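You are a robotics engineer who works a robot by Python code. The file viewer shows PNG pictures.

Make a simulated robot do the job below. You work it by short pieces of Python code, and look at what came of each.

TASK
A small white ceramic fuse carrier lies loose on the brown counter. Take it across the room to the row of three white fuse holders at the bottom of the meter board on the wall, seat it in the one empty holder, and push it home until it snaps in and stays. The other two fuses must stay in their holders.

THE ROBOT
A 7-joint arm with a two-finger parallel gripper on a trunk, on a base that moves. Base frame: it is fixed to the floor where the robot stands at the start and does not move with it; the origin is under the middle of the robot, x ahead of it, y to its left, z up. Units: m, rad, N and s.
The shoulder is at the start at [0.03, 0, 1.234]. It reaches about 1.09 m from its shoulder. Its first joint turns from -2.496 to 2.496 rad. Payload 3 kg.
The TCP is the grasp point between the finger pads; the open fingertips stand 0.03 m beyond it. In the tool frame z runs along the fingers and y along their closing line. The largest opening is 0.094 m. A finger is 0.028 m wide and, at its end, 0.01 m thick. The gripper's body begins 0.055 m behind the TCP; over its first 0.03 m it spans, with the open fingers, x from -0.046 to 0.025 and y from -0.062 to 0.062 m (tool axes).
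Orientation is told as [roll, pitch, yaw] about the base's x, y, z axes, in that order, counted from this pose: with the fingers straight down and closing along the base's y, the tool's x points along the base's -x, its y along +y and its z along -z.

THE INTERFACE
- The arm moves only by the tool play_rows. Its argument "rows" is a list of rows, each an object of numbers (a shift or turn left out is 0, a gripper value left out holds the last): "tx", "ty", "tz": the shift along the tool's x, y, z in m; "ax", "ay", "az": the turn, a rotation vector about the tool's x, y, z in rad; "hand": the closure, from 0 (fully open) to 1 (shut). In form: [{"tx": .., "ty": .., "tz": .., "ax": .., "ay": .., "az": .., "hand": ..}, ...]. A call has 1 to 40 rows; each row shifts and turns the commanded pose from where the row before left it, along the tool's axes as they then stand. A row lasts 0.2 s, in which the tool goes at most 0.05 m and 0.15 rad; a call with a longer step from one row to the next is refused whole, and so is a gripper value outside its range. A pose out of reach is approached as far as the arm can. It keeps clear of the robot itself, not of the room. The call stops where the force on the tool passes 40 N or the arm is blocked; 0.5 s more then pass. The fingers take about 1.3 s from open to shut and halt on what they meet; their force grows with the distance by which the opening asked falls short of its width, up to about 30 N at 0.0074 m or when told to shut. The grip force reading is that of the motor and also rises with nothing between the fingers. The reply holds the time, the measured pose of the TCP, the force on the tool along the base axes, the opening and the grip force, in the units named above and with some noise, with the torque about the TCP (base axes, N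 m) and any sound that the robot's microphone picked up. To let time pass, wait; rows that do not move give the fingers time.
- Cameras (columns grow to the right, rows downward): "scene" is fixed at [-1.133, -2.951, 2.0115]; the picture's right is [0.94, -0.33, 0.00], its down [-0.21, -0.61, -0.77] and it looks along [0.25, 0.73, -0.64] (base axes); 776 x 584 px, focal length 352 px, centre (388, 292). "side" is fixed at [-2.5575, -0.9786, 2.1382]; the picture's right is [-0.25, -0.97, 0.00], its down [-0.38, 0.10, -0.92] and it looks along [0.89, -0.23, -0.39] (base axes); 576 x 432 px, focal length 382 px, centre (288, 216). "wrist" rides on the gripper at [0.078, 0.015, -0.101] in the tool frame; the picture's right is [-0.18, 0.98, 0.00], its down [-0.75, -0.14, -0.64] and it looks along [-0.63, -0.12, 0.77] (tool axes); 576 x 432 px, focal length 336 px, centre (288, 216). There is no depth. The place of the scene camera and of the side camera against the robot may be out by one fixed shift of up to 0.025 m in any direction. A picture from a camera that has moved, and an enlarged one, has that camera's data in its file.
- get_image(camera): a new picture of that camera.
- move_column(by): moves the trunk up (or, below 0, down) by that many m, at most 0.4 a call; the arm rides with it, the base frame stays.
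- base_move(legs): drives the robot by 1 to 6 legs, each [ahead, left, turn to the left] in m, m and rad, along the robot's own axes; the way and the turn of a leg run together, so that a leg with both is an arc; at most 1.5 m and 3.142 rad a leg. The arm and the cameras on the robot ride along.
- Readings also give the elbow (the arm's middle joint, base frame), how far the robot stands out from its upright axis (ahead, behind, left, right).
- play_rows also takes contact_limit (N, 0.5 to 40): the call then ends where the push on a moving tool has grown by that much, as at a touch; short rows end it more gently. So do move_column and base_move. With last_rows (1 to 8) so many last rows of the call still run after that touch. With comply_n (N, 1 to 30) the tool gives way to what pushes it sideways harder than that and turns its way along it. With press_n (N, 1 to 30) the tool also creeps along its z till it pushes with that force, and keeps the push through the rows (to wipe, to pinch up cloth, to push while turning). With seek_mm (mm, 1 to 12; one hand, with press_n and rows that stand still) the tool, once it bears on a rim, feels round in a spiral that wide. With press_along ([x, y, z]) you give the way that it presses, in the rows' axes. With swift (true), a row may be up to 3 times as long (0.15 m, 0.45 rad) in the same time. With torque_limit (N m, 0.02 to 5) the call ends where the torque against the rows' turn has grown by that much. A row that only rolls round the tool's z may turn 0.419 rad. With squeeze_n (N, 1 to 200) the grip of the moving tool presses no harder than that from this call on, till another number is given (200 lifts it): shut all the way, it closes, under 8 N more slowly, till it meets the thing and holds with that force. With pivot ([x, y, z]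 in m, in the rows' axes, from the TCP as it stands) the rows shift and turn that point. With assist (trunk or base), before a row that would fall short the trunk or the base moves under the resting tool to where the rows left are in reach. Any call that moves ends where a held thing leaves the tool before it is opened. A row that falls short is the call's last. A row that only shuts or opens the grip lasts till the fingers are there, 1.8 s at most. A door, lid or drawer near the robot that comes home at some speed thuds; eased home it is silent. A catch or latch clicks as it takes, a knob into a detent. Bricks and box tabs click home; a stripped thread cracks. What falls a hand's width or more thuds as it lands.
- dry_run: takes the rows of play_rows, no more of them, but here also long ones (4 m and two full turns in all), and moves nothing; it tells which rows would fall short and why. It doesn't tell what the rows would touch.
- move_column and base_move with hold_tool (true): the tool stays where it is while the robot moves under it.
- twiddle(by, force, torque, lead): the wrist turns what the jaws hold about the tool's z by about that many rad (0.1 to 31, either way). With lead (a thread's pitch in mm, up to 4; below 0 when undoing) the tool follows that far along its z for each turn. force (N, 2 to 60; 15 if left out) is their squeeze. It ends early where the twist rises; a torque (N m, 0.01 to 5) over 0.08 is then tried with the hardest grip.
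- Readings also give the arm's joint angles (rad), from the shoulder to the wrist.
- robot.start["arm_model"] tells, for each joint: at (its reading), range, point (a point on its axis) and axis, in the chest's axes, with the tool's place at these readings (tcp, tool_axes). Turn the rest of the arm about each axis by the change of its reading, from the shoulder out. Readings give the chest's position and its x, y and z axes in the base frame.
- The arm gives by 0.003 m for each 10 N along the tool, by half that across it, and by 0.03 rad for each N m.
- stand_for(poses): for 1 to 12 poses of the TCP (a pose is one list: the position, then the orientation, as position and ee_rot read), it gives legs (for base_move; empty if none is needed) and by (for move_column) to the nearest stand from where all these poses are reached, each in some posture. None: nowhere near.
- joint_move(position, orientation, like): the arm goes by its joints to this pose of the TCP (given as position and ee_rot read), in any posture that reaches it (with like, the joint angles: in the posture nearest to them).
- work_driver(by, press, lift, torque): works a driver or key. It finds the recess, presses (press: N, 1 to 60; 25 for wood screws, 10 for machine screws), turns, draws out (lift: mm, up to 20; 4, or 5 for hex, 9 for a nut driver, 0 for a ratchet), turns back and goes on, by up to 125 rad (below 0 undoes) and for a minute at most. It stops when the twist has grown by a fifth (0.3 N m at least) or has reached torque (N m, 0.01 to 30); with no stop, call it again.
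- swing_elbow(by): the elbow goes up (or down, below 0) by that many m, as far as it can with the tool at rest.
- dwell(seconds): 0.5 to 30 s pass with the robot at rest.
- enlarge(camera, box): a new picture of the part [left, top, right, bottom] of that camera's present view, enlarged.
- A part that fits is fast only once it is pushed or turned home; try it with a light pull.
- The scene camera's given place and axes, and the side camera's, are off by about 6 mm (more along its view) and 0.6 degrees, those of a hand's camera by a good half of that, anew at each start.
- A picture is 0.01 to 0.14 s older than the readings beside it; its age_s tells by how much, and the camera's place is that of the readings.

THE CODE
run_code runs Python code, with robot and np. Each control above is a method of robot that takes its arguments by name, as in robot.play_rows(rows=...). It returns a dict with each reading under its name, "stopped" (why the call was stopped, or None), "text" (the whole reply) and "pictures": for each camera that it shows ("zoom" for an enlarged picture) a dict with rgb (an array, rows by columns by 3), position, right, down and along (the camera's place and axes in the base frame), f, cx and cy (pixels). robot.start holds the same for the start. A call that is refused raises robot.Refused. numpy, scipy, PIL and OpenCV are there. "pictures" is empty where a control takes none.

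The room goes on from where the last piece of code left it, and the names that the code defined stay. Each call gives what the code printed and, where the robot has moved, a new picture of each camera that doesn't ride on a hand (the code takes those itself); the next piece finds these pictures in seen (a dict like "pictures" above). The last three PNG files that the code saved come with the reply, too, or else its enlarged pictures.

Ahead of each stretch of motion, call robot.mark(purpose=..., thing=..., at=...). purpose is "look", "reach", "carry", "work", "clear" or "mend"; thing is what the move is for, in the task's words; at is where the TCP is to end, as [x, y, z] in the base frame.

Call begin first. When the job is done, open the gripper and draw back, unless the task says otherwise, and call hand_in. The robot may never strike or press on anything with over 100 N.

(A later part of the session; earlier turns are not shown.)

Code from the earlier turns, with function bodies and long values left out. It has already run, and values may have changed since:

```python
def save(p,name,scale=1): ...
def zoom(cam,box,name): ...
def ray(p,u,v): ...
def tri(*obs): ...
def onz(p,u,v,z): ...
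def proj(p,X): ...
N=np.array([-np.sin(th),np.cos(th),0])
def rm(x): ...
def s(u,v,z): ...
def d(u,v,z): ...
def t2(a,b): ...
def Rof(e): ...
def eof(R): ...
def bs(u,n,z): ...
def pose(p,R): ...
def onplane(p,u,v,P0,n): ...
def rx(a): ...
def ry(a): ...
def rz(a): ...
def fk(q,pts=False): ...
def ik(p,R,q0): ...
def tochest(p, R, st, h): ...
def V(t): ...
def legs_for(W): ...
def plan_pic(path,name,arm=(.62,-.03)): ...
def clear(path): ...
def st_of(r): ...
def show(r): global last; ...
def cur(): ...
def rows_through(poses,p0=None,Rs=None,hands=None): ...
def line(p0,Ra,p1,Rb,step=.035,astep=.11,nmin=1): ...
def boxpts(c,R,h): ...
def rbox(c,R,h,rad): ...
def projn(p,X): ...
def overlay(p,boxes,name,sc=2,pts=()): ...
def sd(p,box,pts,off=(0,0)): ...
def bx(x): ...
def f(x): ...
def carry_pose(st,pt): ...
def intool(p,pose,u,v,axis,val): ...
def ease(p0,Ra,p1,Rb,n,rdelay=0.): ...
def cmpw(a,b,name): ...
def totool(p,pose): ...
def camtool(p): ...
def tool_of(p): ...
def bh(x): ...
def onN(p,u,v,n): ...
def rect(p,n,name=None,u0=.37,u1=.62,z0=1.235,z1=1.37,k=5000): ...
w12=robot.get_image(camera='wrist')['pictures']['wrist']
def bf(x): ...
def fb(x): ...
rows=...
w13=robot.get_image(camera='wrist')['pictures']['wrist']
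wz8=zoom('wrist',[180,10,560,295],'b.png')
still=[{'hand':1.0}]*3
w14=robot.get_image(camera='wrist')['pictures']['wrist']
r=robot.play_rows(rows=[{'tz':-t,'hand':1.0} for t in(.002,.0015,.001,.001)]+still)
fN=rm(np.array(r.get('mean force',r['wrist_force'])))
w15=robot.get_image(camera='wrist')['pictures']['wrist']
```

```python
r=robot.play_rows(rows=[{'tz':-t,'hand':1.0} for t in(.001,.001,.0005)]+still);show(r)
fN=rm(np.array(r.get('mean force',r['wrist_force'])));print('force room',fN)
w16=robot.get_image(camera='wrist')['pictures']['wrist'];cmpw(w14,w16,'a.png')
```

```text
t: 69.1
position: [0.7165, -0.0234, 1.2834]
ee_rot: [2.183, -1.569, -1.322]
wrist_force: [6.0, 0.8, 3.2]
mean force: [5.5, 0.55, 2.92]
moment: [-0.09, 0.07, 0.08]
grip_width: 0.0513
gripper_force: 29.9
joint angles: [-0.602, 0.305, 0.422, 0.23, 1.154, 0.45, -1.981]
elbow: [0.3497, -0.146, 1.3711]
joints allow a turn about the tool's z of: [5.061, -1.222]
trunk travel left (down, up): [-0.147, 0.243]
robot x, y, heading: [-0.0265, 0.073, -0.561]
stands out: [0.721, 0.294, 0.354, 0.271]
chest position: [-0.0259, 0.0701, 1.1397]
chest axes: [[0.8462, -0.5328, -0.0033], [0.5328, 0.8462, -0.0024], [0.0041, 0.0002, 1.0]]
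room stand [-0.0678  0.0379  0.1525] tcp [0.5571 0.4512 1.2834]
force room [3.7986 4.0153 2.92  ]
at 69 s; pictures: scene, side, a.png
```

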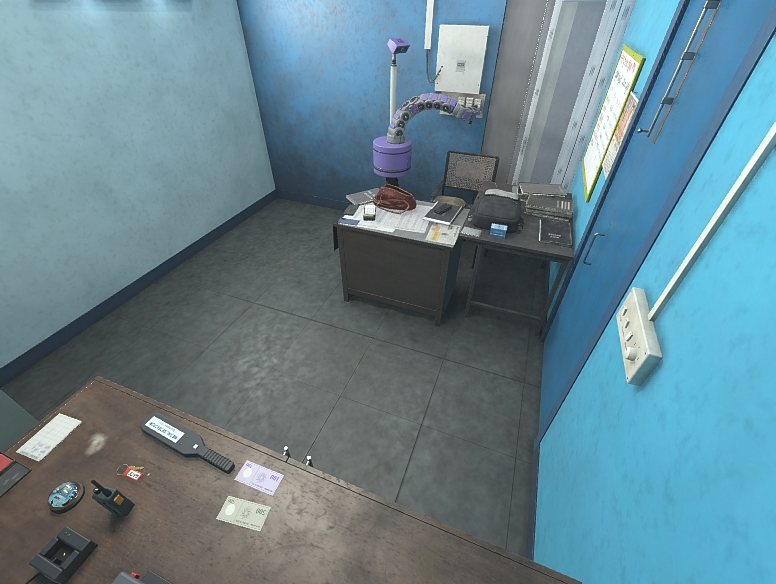

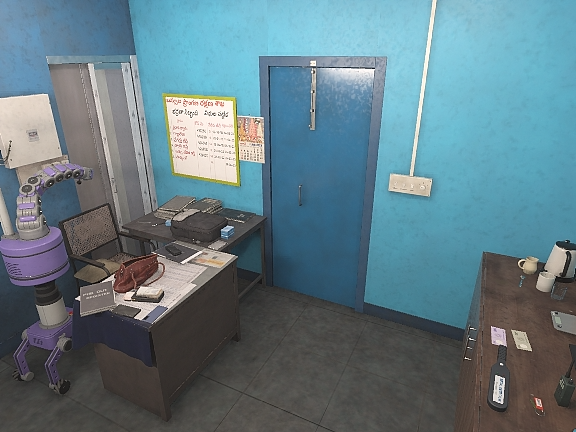

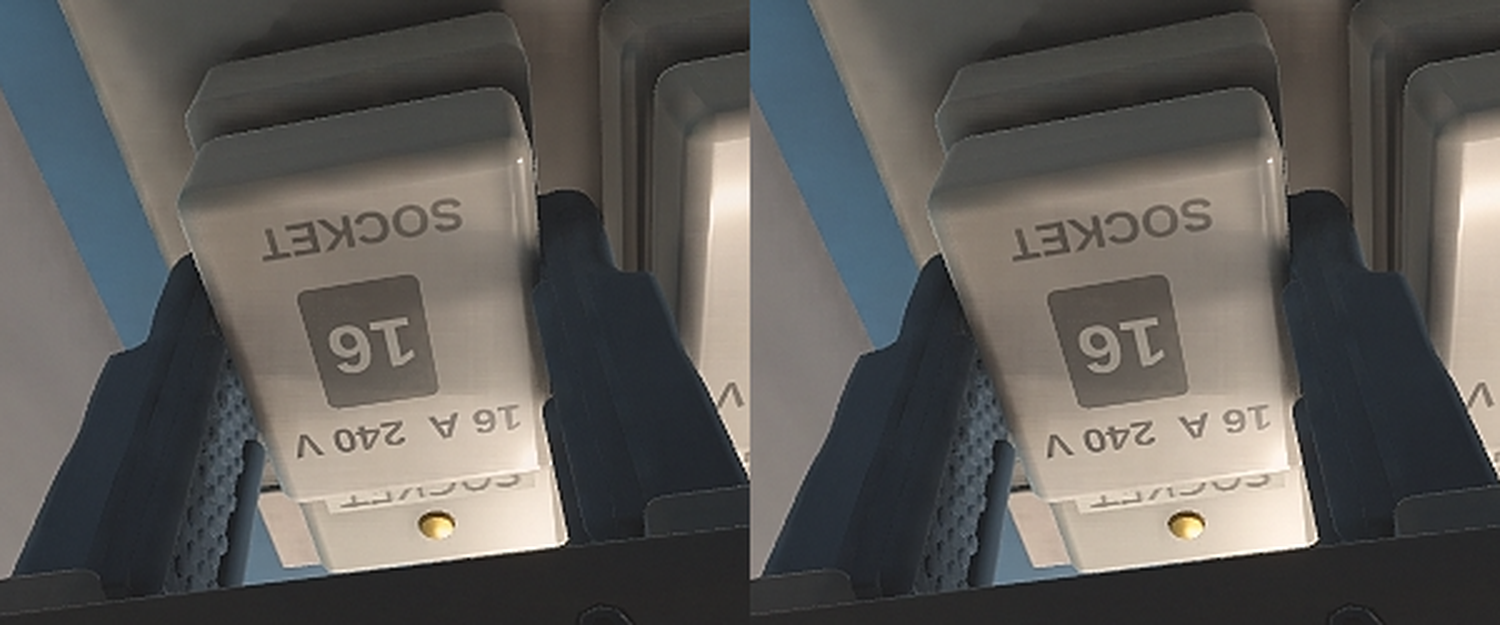

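```python
robot.mark(purpose='clear',thing='fuse carrier',at=[float(x) for x in cur()[0]-N*.15])
r=robot.play_rows(rows=[{'hand':.37}]);show(r)
if r['stopped'] is None and r['grip_width']>.056 and np.linalg.norm(r['wrist_force'])<3:
    rows=[{'tz':-t,'hand':h} for t,h in[(.006,.37),(.012,.37),(.018,.37),(.024,.37),(.026,0),(.026,0),(.02,0),(.012,0),(.006,0)]]
    r=robot.play_rows(rows=rows);show(r)
w17=robot.get_image(camera='wrist')['pictures']['wrist'];save(w17,'a.png',2)
z14=zoom('scene',[448,88,492,121],'b.png');z15=zoom('side',[36,145,92,187],'c.png')
```

```text
t: 70.5
position: [0.7161, -0.0232, 1.2836]
ee_rot: [1.276, -1.569, -0.417]
wrist_force: [0.0, -0.4, -0.6]
mean force: [0.34, -0.58, -0.39]
moment: [0.02, 0.01, -0.01]
grip_width: 0.0593
gripper_force: 0.0
joint angles: [-0.604, 0.307, 0.421, 0.229, 1.154, 0.45, -1.979]
elbow: [0.3562, -0.145, 1.3708]
joints allow a turn about the tool's z of: [5.061, -1.222]
trunk travel left (down, up): [-0.147, 0.243]
robot x, y, heading: [-0.0266, 0.073, -0.561]
stands out: [0.725, 0.293, 0.355, 0.271]
chest position: [-0.0251, 0.0698, 1.14]
chest axes: [[0.8462, -0.5328, -0.0029], [0.5328, 0.8462, -0.0014], [0.0033, -0.0003, 1.0]]
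room stand [-0.0679  0.0378  0.1525] tcp [0.5566 0.4511 1.2836]
t: 72.7
position: [0.6153, -0.138, 1.2815]
ee_rot: [2.357, -1.563, -1.505]
wrist_force: [0.1, 0.0, 0.6]
moment: [0.01, 0.01, 0.0]
grip_width: 0.0939
gripper_force: 0.0
joint angles: [-0.417, 0.274, 0.499, 0.248, 0.915, 0.513, -1.988]
elbow: [0.2693, -0.227, 1.3737]
joints allow a turn about the tool's z of: [5.061, -1.047]
trunk travel left (down, up): [-0.147, 0.243]
robot x, y, heading: [-0.0266, 0.073, -0.561]
stands out: [0.718, 0.293, 0.258, 0.271]
chest position: [-0.0266, 0.0674, 1.1392]
chest axes: [[0.8462, -0.5328, -0.0028], [0.5328, 0.8462, -0.0004], [0.0026, -0.0011, 1.0]]
room stand [-0.0679  0.0378  0.1525] tcp [0.5555 0.2983 1.2815]
{'position': array([-1.133 , -2.951 ,  2.0115]), 'right': array([ 0.9448, -0.3277,  0.    ]), 'down': array([-0.2099, -0.6052, -0.7679]), 'along': array([ 0.2516,  0.7255, -0.6406]), 'f': 5632.5, 'cx': -924.0, 'cy': 3292.0, 'age_s': 0.033} (584, 776, 3)
{'position': array([-2.5575, -0.9786,  2.1382]), 'right': array([-0.2521, -0.9677,  0.    ]), 'down': array([-0.3794,  0.0988, -0.9199]), 'along': array([ 0.8902, -0.2319, -0.3921]), 'f': 3929.6, 'cx': 2592.0, 'cy': 730.3, 'age_s': 0.028} (432, 576, 3)
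at 73 s; pictures: scene, side, a.png, b.png, c.png
```

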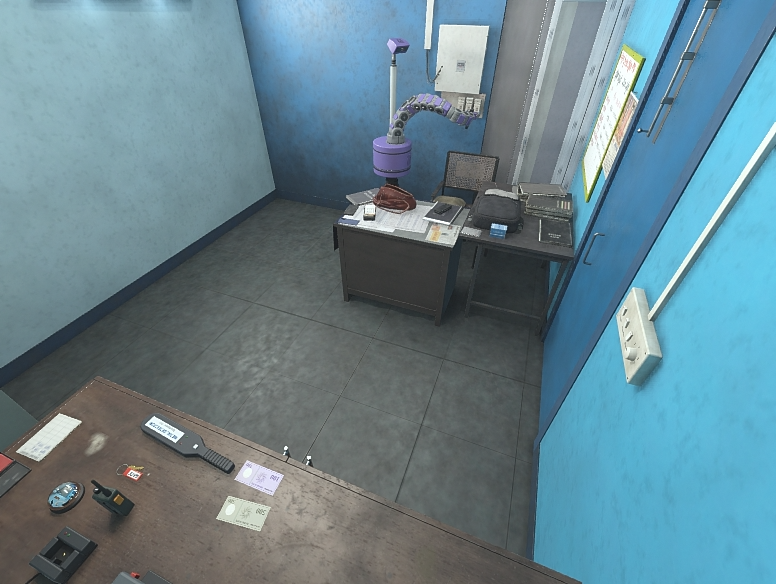

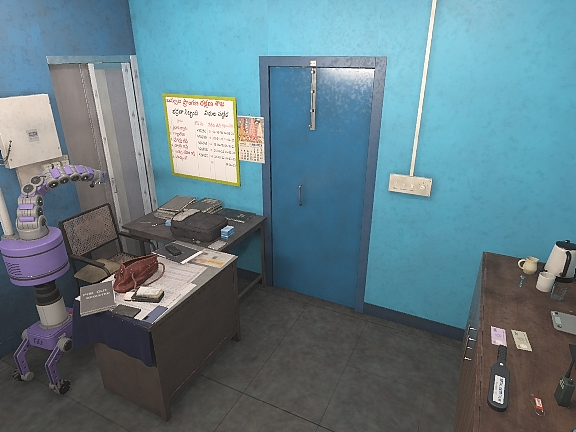

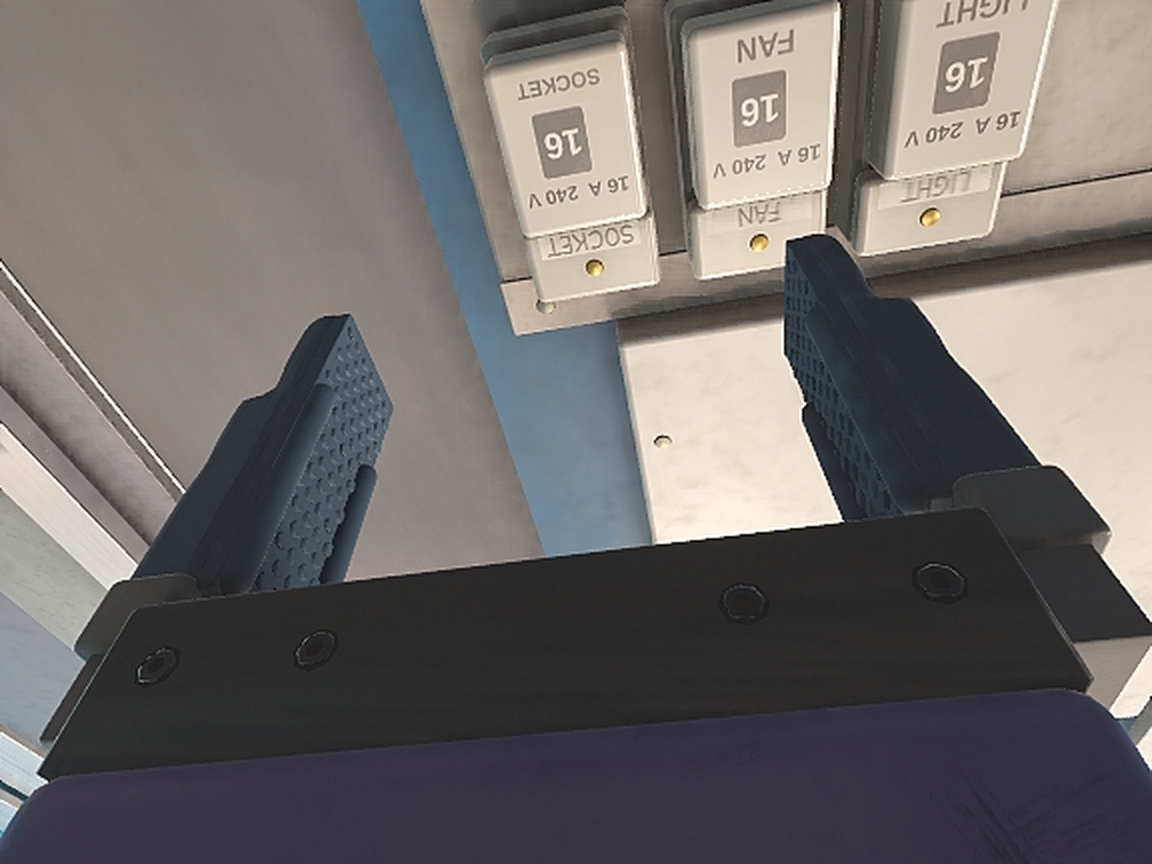

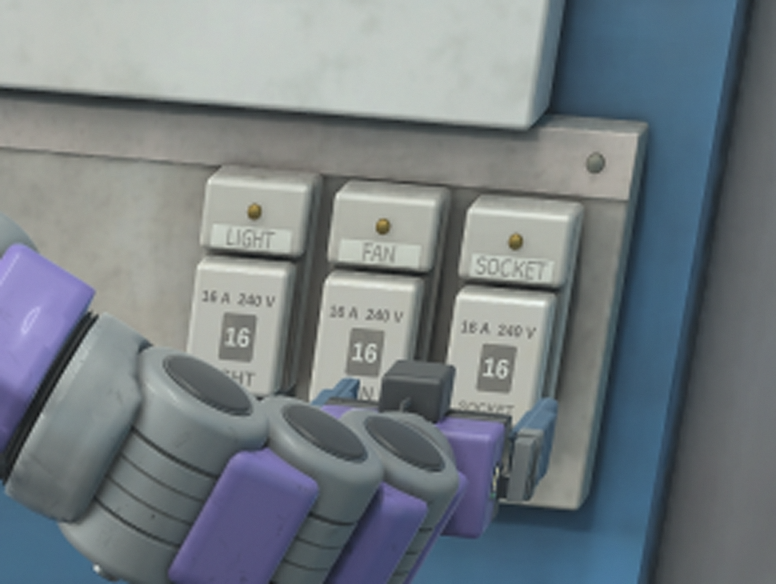

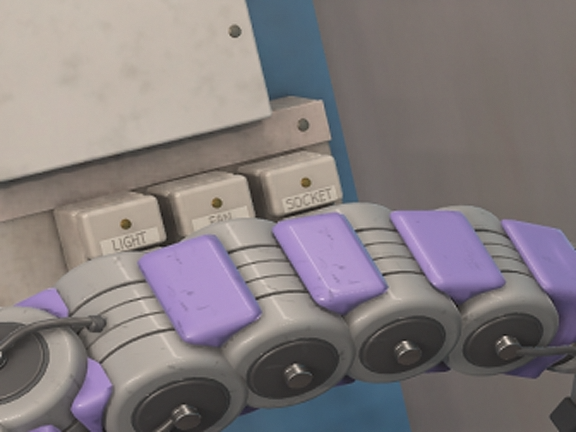

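Request:
hand_in()

```text
Handed in.
```

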